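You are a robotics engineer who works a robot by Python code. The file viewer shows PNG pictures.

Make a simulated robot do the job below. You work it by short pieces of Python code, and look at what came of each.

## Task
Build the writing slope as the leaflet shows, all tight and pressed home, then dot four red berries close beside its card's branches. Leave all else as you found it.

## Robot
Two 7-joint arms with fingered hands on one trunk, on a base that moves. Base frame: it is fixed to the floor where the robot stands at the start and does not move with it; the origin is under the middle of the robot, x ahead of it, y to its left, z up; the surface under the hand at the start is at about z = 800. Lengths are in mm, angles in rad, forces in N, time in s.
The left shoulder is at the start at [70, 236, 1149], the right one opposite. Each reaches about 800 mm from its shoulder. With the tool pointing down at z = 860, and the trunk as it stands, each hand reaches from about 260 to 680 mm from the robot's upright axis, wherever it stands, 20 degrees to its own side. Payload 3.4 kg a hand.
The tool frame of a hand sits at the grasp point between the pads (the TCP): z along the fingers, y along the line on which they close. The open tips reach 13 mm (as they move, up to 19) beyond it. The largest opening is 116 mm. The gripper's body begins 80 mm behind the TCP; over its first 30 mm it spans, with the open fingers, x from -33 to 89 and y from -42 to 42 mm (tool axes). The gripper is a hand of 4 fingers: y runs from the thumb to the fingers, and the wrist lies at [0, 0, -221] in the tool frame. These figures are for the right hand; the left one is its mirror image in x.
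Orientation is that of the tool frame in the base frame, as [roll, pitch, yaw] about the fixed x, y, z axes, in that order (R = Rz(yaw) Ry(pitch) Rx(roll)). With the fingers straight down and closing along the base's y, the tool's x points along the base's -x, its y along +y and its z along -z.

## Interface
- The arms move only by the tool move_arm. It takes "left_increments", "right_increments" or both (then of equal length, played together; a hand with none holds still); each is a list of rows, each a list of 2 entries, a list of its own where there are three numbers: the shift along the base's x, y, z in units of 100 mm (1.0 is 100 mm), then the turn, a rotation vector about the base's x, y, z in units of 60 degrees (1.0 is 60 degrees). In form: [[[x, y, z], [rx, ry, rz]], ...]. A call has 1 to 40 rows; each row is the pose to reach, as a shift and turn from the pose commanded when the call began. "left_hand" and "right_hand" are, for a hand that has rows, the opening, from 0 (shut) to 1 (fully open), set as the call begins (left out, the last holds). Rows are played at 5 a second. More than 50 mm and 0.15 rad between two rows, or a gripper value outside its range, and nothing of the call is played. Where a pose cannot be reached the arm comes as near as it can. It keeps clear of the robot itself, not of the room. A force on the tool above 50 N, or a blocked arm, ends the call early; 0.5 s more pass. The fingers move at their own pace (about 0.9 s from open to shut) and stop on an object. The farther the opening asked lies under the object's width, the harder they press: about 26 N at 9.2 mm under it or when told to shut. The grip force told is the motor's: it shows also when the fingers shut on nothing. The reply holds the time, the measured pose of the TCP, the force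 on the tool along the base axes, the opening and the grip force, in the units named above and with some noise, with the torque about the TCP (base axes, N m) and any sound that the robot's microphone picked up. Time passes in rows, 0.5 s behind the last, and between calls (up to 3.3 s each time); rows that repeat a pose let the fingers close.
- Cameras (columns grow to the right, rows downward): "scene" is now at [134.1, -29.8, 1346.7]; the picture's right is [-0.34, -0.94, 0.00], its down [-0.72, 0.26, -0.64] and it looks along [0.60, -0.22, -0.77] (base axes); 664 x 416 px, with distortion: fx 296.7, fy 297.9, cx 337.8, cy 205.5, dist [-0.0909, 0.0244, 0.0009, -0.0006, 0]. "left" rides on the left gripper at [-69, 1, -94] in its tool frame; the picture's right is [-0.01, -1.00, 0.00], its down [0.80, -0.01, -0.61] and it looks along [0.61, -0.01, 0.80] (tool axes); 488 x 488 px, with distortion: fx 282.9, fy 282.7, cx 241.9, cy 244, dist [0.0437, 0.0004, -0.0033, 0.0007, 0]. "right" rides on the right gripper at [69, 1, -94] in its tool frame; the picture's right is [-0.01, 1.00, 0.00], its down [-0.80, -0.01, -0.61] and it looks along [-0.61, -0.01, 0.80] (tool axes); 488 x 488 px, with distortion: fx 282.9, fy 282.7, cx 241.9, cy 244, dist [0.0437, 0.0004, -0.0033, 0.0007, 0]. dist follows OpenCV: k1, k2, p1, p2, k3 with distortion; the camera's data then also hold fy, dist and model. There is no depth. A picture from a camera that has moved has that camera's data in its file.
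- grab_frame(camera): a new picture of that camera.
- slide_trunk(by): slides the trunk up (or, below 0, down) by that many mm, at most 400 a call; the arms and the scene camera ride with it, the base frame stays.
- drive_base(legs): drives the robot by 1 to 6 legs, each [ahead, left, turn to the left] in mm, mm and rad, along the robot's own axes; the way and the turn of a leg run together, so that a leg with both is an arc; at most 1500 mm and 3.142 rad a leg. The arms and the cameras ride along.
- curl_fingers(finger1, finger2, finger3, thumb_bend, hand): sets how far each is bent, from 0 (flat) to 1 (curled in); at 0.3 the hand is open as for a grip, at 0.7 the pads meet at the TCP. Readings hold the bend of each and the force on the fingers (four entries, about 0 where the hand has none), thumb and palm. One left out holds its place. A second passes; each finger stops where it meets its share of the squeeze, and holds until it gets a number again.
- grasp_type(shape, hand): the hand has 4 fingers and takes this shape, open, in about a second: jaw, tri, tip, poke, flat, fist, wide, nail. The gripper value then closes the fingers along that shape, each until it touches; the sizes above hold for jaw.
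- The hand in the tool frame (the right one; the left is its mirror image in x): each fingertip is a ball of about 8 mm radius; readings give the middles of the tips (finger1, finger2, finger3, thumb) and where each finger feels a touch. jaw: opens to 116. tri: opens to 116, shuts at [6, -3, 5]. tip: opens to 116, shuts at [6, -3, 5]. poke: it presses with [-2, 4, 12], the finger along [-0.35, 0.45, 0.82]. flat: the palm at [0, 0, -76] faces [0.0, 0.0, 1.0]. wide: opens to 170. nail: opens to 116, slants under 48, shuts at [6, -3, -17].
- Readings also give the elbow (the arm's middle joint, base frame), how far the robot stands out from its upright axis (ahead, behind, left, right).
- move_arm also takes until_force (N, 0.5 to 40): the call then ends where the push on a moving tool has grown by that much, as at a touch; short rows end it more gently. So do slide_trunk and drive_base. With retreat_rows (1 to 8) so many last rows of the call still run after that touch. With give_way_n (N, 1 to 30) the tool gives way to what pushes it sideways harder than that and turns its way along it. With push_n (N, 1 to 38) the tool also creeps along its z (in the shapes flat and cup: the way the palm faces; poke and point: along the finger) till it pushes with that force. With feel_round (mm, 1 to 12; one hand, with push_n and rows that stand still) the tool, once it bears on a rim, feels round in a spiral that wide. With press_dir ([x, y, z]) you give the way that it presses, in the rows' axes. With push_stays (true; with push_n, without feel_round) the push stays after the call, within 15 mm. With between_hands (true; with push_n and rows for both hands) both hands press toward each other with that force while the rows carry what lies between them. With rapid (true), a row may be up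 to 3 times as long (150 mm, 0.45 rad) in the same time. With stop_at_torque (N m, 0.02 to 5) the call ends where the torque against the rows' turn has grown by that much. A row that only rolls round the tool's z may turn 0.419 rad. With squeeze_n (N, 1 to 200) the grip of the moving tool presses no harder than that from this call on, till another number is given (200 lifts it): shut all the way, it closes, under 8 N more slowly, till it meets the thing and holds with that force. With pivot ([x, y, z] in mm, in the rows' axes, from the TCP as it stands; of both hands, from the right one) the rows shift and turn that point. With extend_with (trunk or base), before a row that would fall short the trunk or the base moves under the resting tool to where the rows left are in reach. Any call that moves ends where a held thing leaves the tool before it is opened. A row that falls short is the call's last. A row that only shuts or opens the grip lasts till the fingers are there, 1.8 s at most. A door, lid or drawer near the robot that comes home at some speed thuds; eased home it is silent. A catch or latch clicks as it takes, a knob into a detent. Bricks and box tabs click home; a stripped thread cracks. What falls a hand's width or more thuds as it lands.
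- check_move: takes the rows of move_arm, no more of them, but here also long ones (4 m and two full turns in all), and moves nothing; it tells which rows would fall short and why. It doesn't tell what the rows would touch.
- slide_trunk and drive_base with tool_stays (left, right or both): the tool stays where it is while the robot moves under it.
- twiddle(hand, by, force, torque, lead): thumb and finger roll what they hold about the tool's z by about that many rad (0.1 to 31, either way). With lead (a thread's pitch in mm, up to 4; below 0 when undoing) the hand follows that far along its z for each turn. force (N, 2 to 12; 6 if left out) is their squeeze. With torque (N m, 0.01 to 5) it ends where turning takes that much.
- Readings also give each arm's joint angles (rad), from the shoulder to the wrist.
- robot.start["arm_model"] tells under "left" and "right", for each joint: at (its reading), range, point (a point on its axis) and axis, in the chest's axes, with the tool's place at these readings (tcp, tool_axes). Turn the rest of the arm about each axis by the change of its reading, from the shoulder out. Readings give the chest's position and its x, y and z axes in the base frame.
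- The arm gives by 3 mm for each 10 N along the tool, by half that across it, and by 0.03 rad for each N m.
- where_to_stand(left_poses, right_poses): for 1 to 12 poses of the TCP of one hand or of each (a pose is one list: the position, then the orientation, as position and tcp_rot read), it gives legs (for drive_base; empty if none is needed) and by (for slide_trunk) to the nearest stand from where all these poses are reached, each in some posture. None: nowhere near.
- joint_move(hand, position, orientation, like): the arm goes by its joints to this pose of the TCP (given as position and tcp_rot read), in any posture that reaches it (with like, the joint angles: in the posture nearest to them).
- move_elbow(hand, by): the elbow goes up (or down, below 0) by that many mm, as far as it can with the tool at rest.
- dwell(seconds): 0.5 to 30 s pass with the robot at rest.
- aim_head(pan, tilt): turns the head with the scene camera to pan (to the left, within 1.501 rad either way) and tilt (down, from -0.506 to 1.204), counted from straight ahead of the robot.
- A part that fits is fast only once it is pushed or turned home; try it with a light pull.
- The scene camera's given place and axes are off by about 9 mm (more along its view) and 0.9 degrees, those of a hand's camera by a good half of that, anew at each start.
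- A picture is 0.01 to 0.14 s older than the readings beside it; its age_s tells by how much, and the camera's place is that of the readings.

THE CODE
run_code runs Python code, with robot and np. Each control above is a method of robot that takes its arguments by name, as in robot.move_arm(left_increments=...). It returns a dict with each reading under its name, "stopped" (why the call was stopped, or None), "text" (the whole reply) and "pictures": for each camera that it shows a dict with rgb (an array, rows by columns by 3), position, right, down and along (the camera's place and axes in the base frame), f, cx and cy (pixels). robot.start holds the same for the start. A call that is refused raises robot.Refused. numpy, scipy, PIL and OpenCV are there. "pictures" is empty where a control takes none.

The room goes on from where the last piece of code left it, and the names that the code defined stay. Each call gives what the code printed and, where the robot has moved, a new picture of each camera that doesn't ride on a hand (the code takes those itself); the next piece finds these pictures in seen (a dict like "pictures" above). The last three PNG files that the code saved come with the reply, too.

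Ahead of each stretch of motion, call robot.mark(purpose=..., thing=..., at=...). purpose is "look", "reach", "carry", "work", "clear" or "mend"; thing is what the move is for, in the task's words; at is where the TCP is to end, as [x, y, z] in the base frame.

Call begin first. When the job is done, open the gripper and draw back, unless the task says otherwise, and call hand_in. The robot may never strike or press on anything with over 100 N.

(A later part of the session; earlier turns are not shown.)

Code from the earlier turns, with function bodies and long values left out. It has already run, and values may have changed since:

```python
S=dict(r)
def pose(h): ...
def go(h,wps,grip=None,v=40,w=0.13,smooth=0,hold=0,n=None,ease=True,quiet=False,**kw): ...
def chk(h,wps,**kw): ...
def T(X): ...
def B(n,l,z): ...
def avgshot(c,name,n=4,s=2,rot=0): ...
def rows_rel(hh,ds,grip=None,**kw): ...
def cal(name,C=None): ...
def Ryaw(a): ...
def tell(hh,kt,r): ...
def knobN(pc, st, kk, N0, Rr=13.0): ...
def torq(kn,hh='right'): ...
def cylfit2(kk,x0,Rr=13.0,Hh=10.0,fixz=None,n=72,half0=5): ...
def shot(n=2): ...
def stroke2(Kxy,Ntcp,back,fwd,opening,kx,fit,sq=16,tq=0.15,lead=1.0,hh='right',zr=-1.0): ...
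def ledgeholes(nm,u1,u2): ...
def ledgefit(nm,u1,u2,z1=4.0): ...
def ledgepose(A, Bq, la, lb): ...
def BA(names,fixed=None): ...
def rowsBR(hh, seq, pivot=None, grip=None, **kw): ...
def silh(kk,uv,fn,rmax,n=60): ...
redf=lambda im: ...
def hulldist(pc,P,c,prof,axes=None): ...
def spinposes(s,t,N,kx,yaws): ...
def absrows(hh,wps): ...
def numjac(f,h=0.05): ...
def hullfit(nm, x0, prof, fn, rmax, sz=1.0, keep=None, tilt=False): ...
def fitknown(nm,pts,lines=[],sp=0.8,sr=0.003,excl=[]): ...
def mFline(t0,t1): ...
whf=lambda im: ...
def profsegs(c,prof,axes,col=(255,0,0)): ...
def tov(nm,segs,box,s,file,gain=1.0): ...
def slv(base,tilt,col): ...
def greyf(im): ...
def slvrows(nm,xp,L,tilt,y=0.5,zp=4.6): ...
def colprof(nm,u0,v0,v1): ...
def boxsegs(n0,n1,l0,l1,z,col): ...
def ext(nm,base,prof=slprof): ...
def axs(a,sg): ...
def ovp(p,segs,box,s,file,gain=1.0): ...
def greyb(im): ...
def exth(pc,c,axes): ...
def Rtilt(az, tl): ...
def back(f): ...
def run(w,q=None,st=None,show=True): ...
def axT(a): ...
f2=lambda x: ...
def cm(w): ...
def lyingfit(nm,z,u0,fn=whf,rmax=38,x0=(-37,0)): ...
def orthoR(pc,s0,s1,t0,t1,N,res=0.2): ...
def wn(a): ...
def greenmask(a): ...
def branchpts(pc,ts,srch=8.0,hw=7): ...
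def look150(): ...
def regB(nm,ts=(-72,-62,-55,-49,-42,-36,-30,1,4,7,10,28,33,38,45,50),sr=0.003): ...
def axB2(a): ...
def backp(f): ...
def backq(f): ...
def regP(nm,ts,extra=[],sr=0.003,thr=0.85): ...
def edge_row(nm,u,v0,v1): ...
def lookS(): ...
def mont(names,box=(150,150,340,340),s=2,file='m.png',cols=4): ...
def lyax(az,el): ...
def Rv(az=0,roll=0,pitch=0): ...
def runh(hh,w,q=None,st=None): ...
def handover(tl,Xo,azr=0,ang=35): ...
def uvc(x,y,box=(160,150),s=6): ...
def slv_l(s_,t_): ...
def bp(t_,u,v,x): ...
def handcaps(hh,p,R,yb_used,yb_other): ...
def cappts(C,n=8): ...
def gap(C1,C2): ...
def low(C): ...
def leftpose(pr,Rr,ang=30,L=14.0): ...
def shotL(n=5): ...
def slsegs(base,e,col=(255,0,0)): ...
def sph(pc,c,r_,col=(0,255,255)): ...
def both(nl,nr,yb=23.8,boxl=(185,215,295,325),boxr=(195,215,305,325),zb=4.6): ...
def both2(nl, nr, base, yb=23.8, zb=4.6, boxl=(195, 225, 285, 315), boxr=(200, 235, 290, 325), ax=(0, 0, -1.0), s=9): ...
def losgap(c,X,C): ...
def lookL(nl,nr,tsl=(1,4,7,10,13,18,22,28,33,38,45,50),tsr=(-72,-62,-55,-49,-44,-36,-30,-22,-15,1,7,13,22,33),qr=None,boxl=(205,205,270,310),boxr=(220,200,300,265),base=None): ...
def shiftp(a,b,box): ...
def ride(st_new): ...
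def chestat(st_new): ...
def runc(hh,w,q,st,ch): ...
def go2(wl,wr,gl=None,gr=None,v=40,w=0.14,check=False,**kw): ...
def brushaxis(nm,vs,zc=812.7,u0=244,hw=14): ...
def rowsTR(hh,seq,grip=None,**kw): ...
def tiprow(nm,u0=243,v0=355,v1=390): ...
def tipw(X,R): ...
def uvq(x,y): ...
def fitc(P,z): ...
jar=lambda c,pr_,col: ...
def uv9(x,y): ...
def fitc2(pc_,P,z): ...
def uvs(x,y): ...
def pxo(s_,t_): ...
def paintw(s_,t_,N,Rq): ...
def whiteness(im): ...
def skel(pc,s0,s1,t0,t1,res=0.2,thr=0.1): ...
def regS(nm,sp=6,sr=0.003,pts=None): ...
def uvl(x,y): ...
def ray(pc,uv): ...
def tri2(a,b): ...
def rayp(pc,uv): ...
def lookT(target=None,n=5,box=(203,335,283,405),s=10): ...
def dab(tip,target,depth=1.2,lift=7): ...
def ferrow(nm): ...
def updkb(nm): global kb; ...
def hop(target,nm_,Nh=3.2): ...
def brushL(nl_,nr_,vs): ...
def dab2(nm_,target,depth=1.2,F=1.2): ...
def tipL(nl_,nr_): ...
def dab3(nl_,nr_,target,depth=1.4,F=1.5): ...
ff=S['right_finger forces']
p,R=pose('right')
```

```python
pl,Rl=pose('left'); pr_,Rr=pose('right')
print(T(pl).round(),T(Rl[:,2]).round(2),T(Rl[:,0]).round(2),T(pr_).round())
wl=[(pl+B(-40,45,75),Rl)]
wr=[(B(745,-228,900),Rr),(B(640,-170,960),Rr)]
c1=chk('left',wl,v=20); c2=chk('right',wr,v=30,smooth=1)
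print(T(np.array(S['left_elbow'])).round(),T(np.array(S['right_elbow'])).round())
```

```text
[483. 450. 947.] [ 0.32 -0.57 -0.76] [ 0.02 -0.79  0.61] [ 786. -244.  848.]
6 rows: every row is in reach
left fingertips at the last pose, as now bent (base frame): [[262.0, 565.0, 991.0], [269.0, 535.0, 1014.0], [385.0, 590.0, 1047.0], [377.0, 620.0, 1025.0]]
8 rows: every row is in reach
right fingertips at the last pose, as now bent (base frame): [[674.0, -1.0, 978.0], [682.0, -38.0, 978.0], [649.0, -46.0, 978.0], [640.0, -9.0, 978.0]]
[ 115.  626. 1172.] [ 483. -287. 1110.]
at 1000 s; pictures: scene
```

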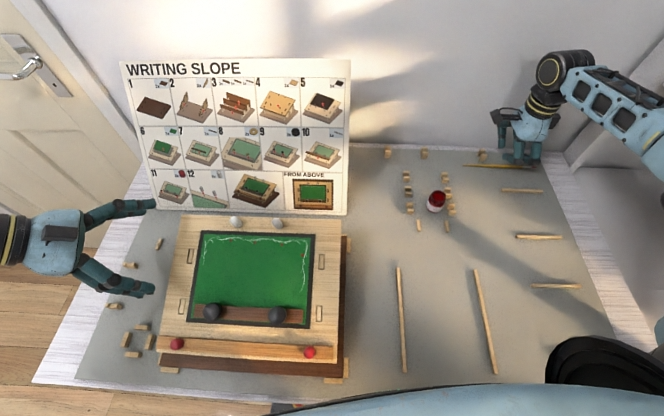

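```python
wl=[(pl+B(-30,20,85),Rl)]
wr=[(B(750,-222,900),Rr),(B(680,-165,950),Rr)]
q,st=run(wr)
c=go2(wl,wr,v=28,check=True); print(c['text'][:200])
if 'every row' in c['text']:
    robot.mark(purpose="clear",thing="writing slope and brush",at=[float(v) for v in wr[-1][0]])
    r=go2(wl,wr,gr=1.0,v=28)
    nl=shotL(6)
    avgshot('scene','s82',n=12)
    ps=cal('s82')
    a=ovp(ps,[],(150,205,360,385),5.5,'a.png',1.0)
```

```text
[ 1.34  1.19 -1.37  1.4   1.49 -1.54  0.39] [0.01 0.47] [ 459. -314. 1133.] wrist [ 749. -222. 1121.]
   [ 1.42  1.34 -1.35  1.84  1.55 -1.64  0.69] [0.01 0.36] [ 428. -336. 1149.] wrist [ 679. -165. 1171.]
8 8
every row is in reach
left fingertips at the last pose, as now bent (base frame): [[277.0, 543.0, 1001.0], [285.0, 513.0, 1024.0], [400.0, 568.0, 1057.0], [392.0, 598.0, 1035.0]]
right fingertips at t
8 8
left p [336.9, 558.1, 1033.0] rot [-2.824, -0.651, -1.322] F [0.1, 0.1, -0.1] M [-0.01, 0.05, 0.0] open 115.4 grip 0.0 
   ff [0.0, 0.1, 0.0, 0.0, 0.0, 0.0] q [1.304, 1.95, -1.192, 2.267, -0.82, 1.185, 0.162] elb [-62.2, 611.4, 1182.4]
right p [699.9, -8.4, 950.3] rot [-3.14, 0.003, 1.802] F [-0.1, 0.0, -0.2] M [0.01, -0.01, -0.01] open 115.3 grip 0.0 
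   ff [0.0, 0.1, 0.0, 0.0, 0.0, 0.0] q [1.358, 1.337, -1.278, 1.845, 1.545, -1.669, 0.691] elb [494.3, -231.5, 1146.0]
  > left joints allow a turn about the tool's z of: [3.316, -3.665]
  > right joints allow a turn about the tool's z of: [2.269, -3.665]
at 1002 s; pictures: scene, l90.png, s82.png, a.png
```

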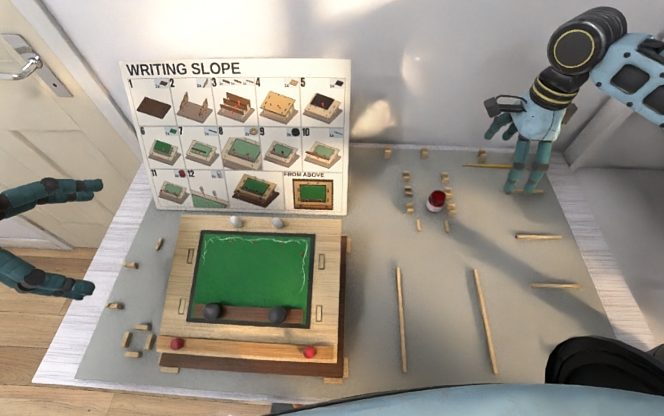

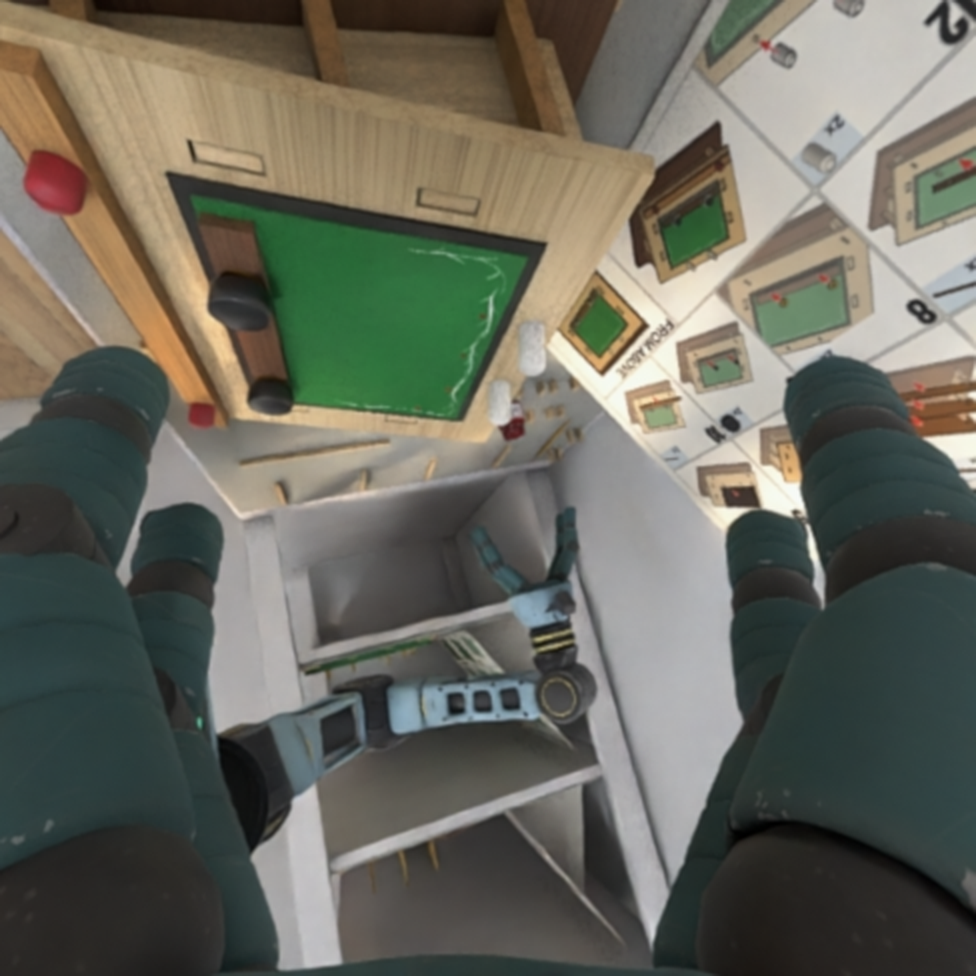

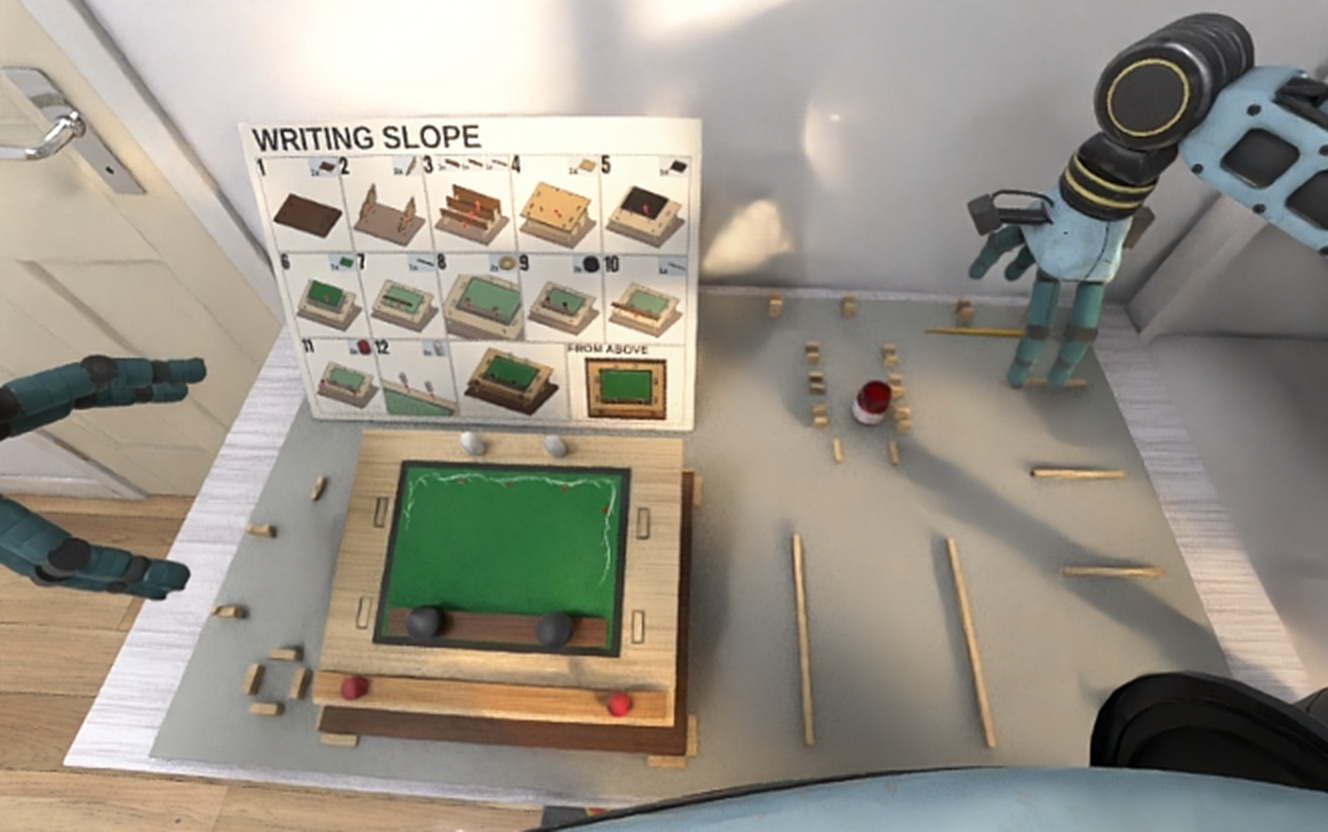

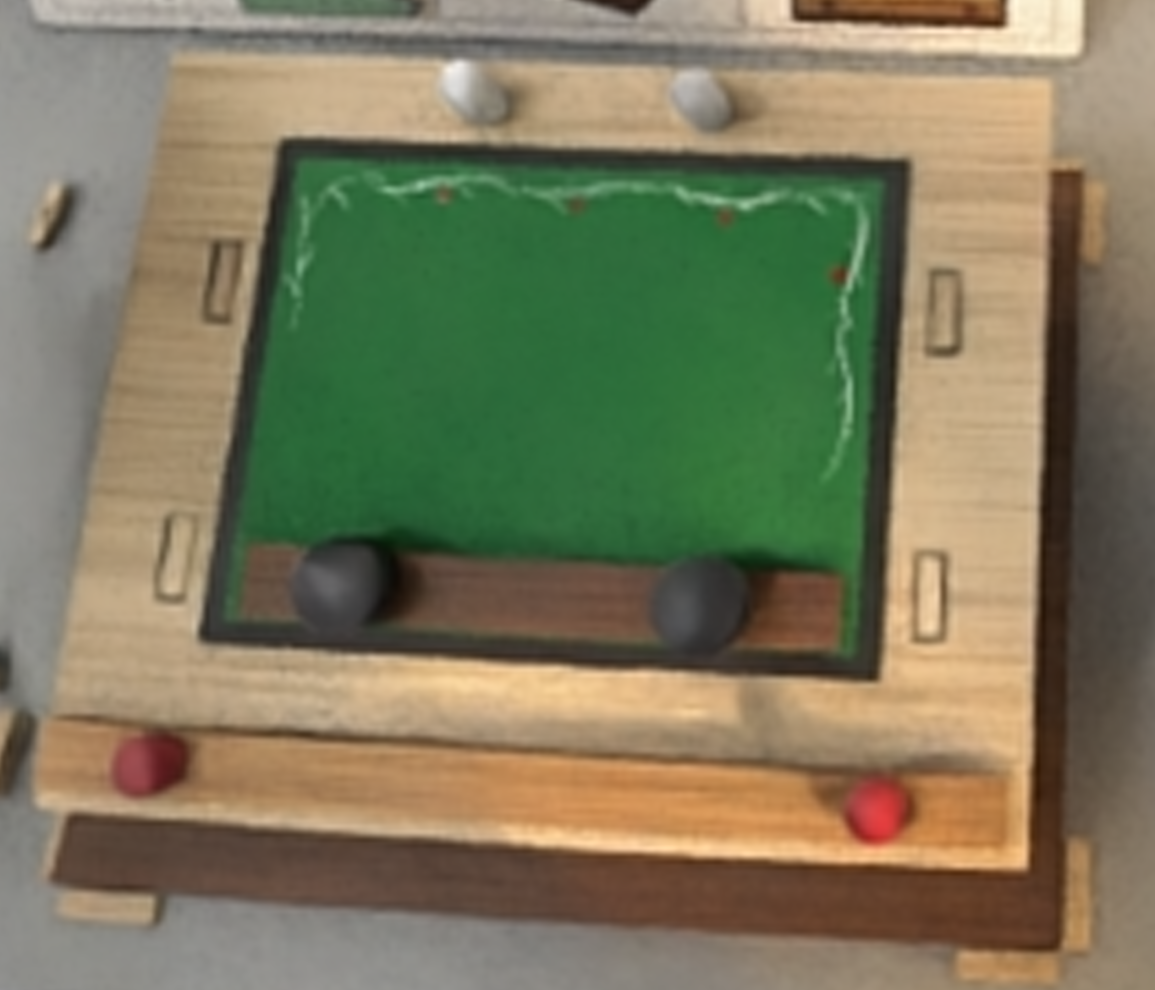

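```python
nr=shot(6)
pr=cal(nr)
b=ovp(pr,[],(120,60,488,400),3,'b.png',1.6)
a=ovp(cal('s82'),[],(380,135,570,260),6,'a.png',1.1)
```

```text
at 1002 s; pictures: r223.png, b.png, a.png
```

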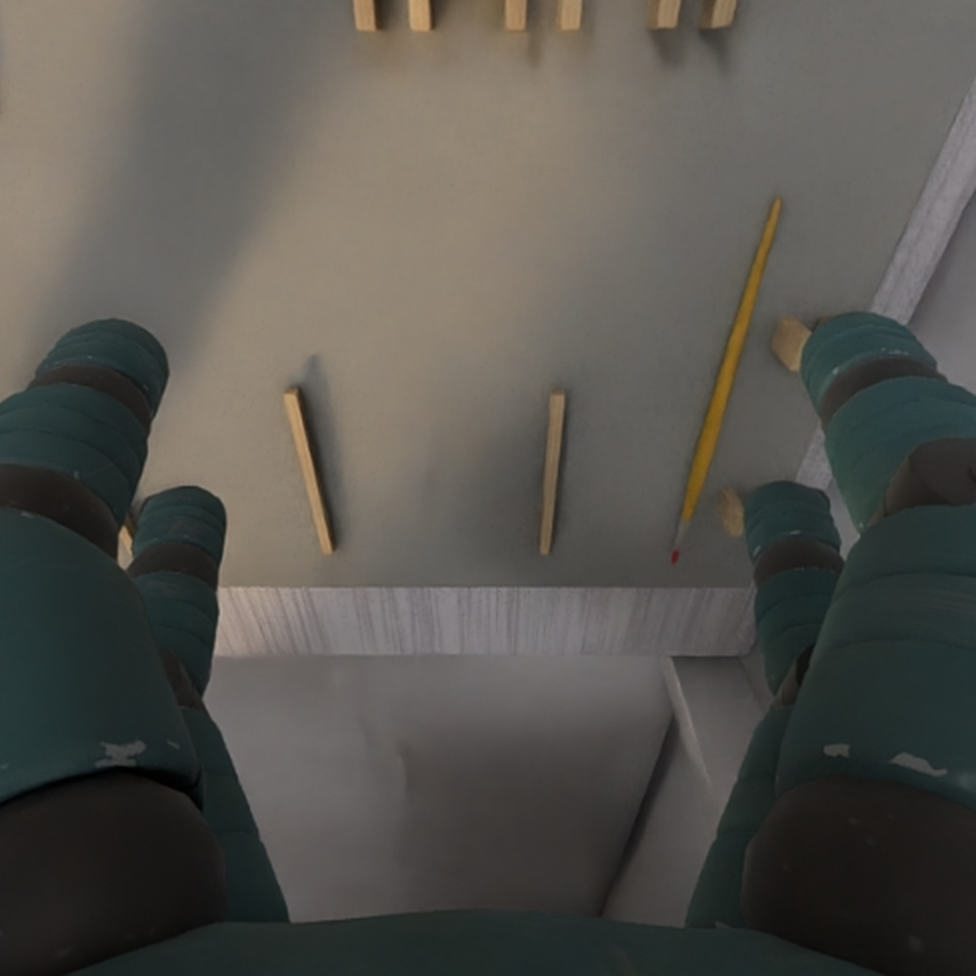

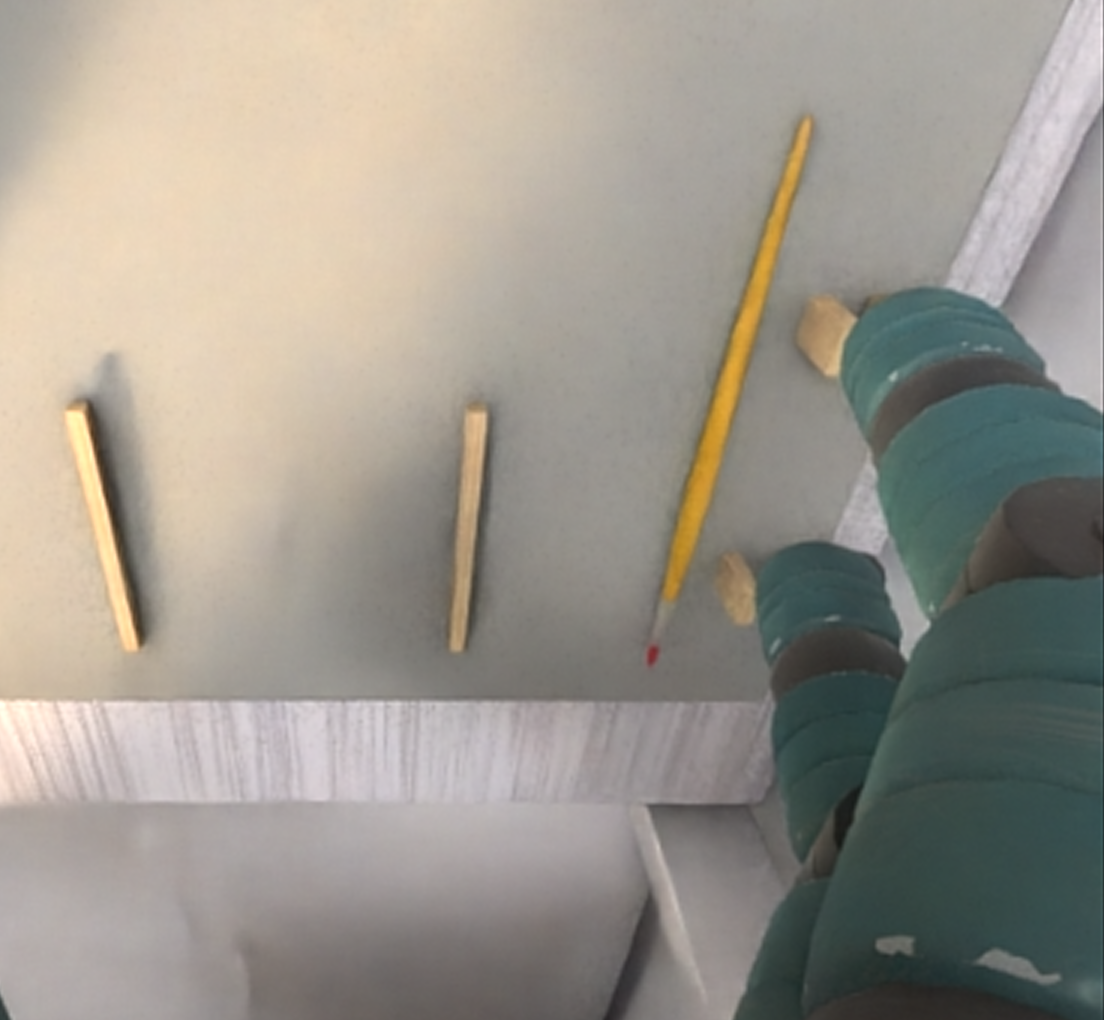

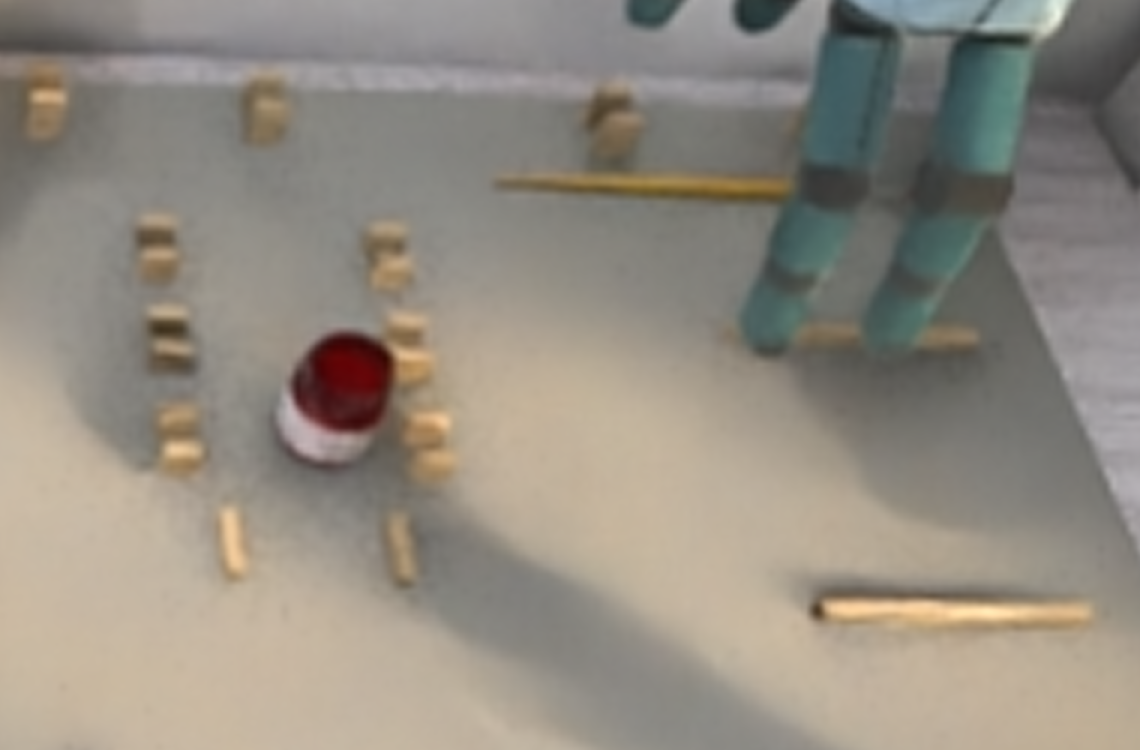

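Request:
hand_in()

```text
Handed in.
```

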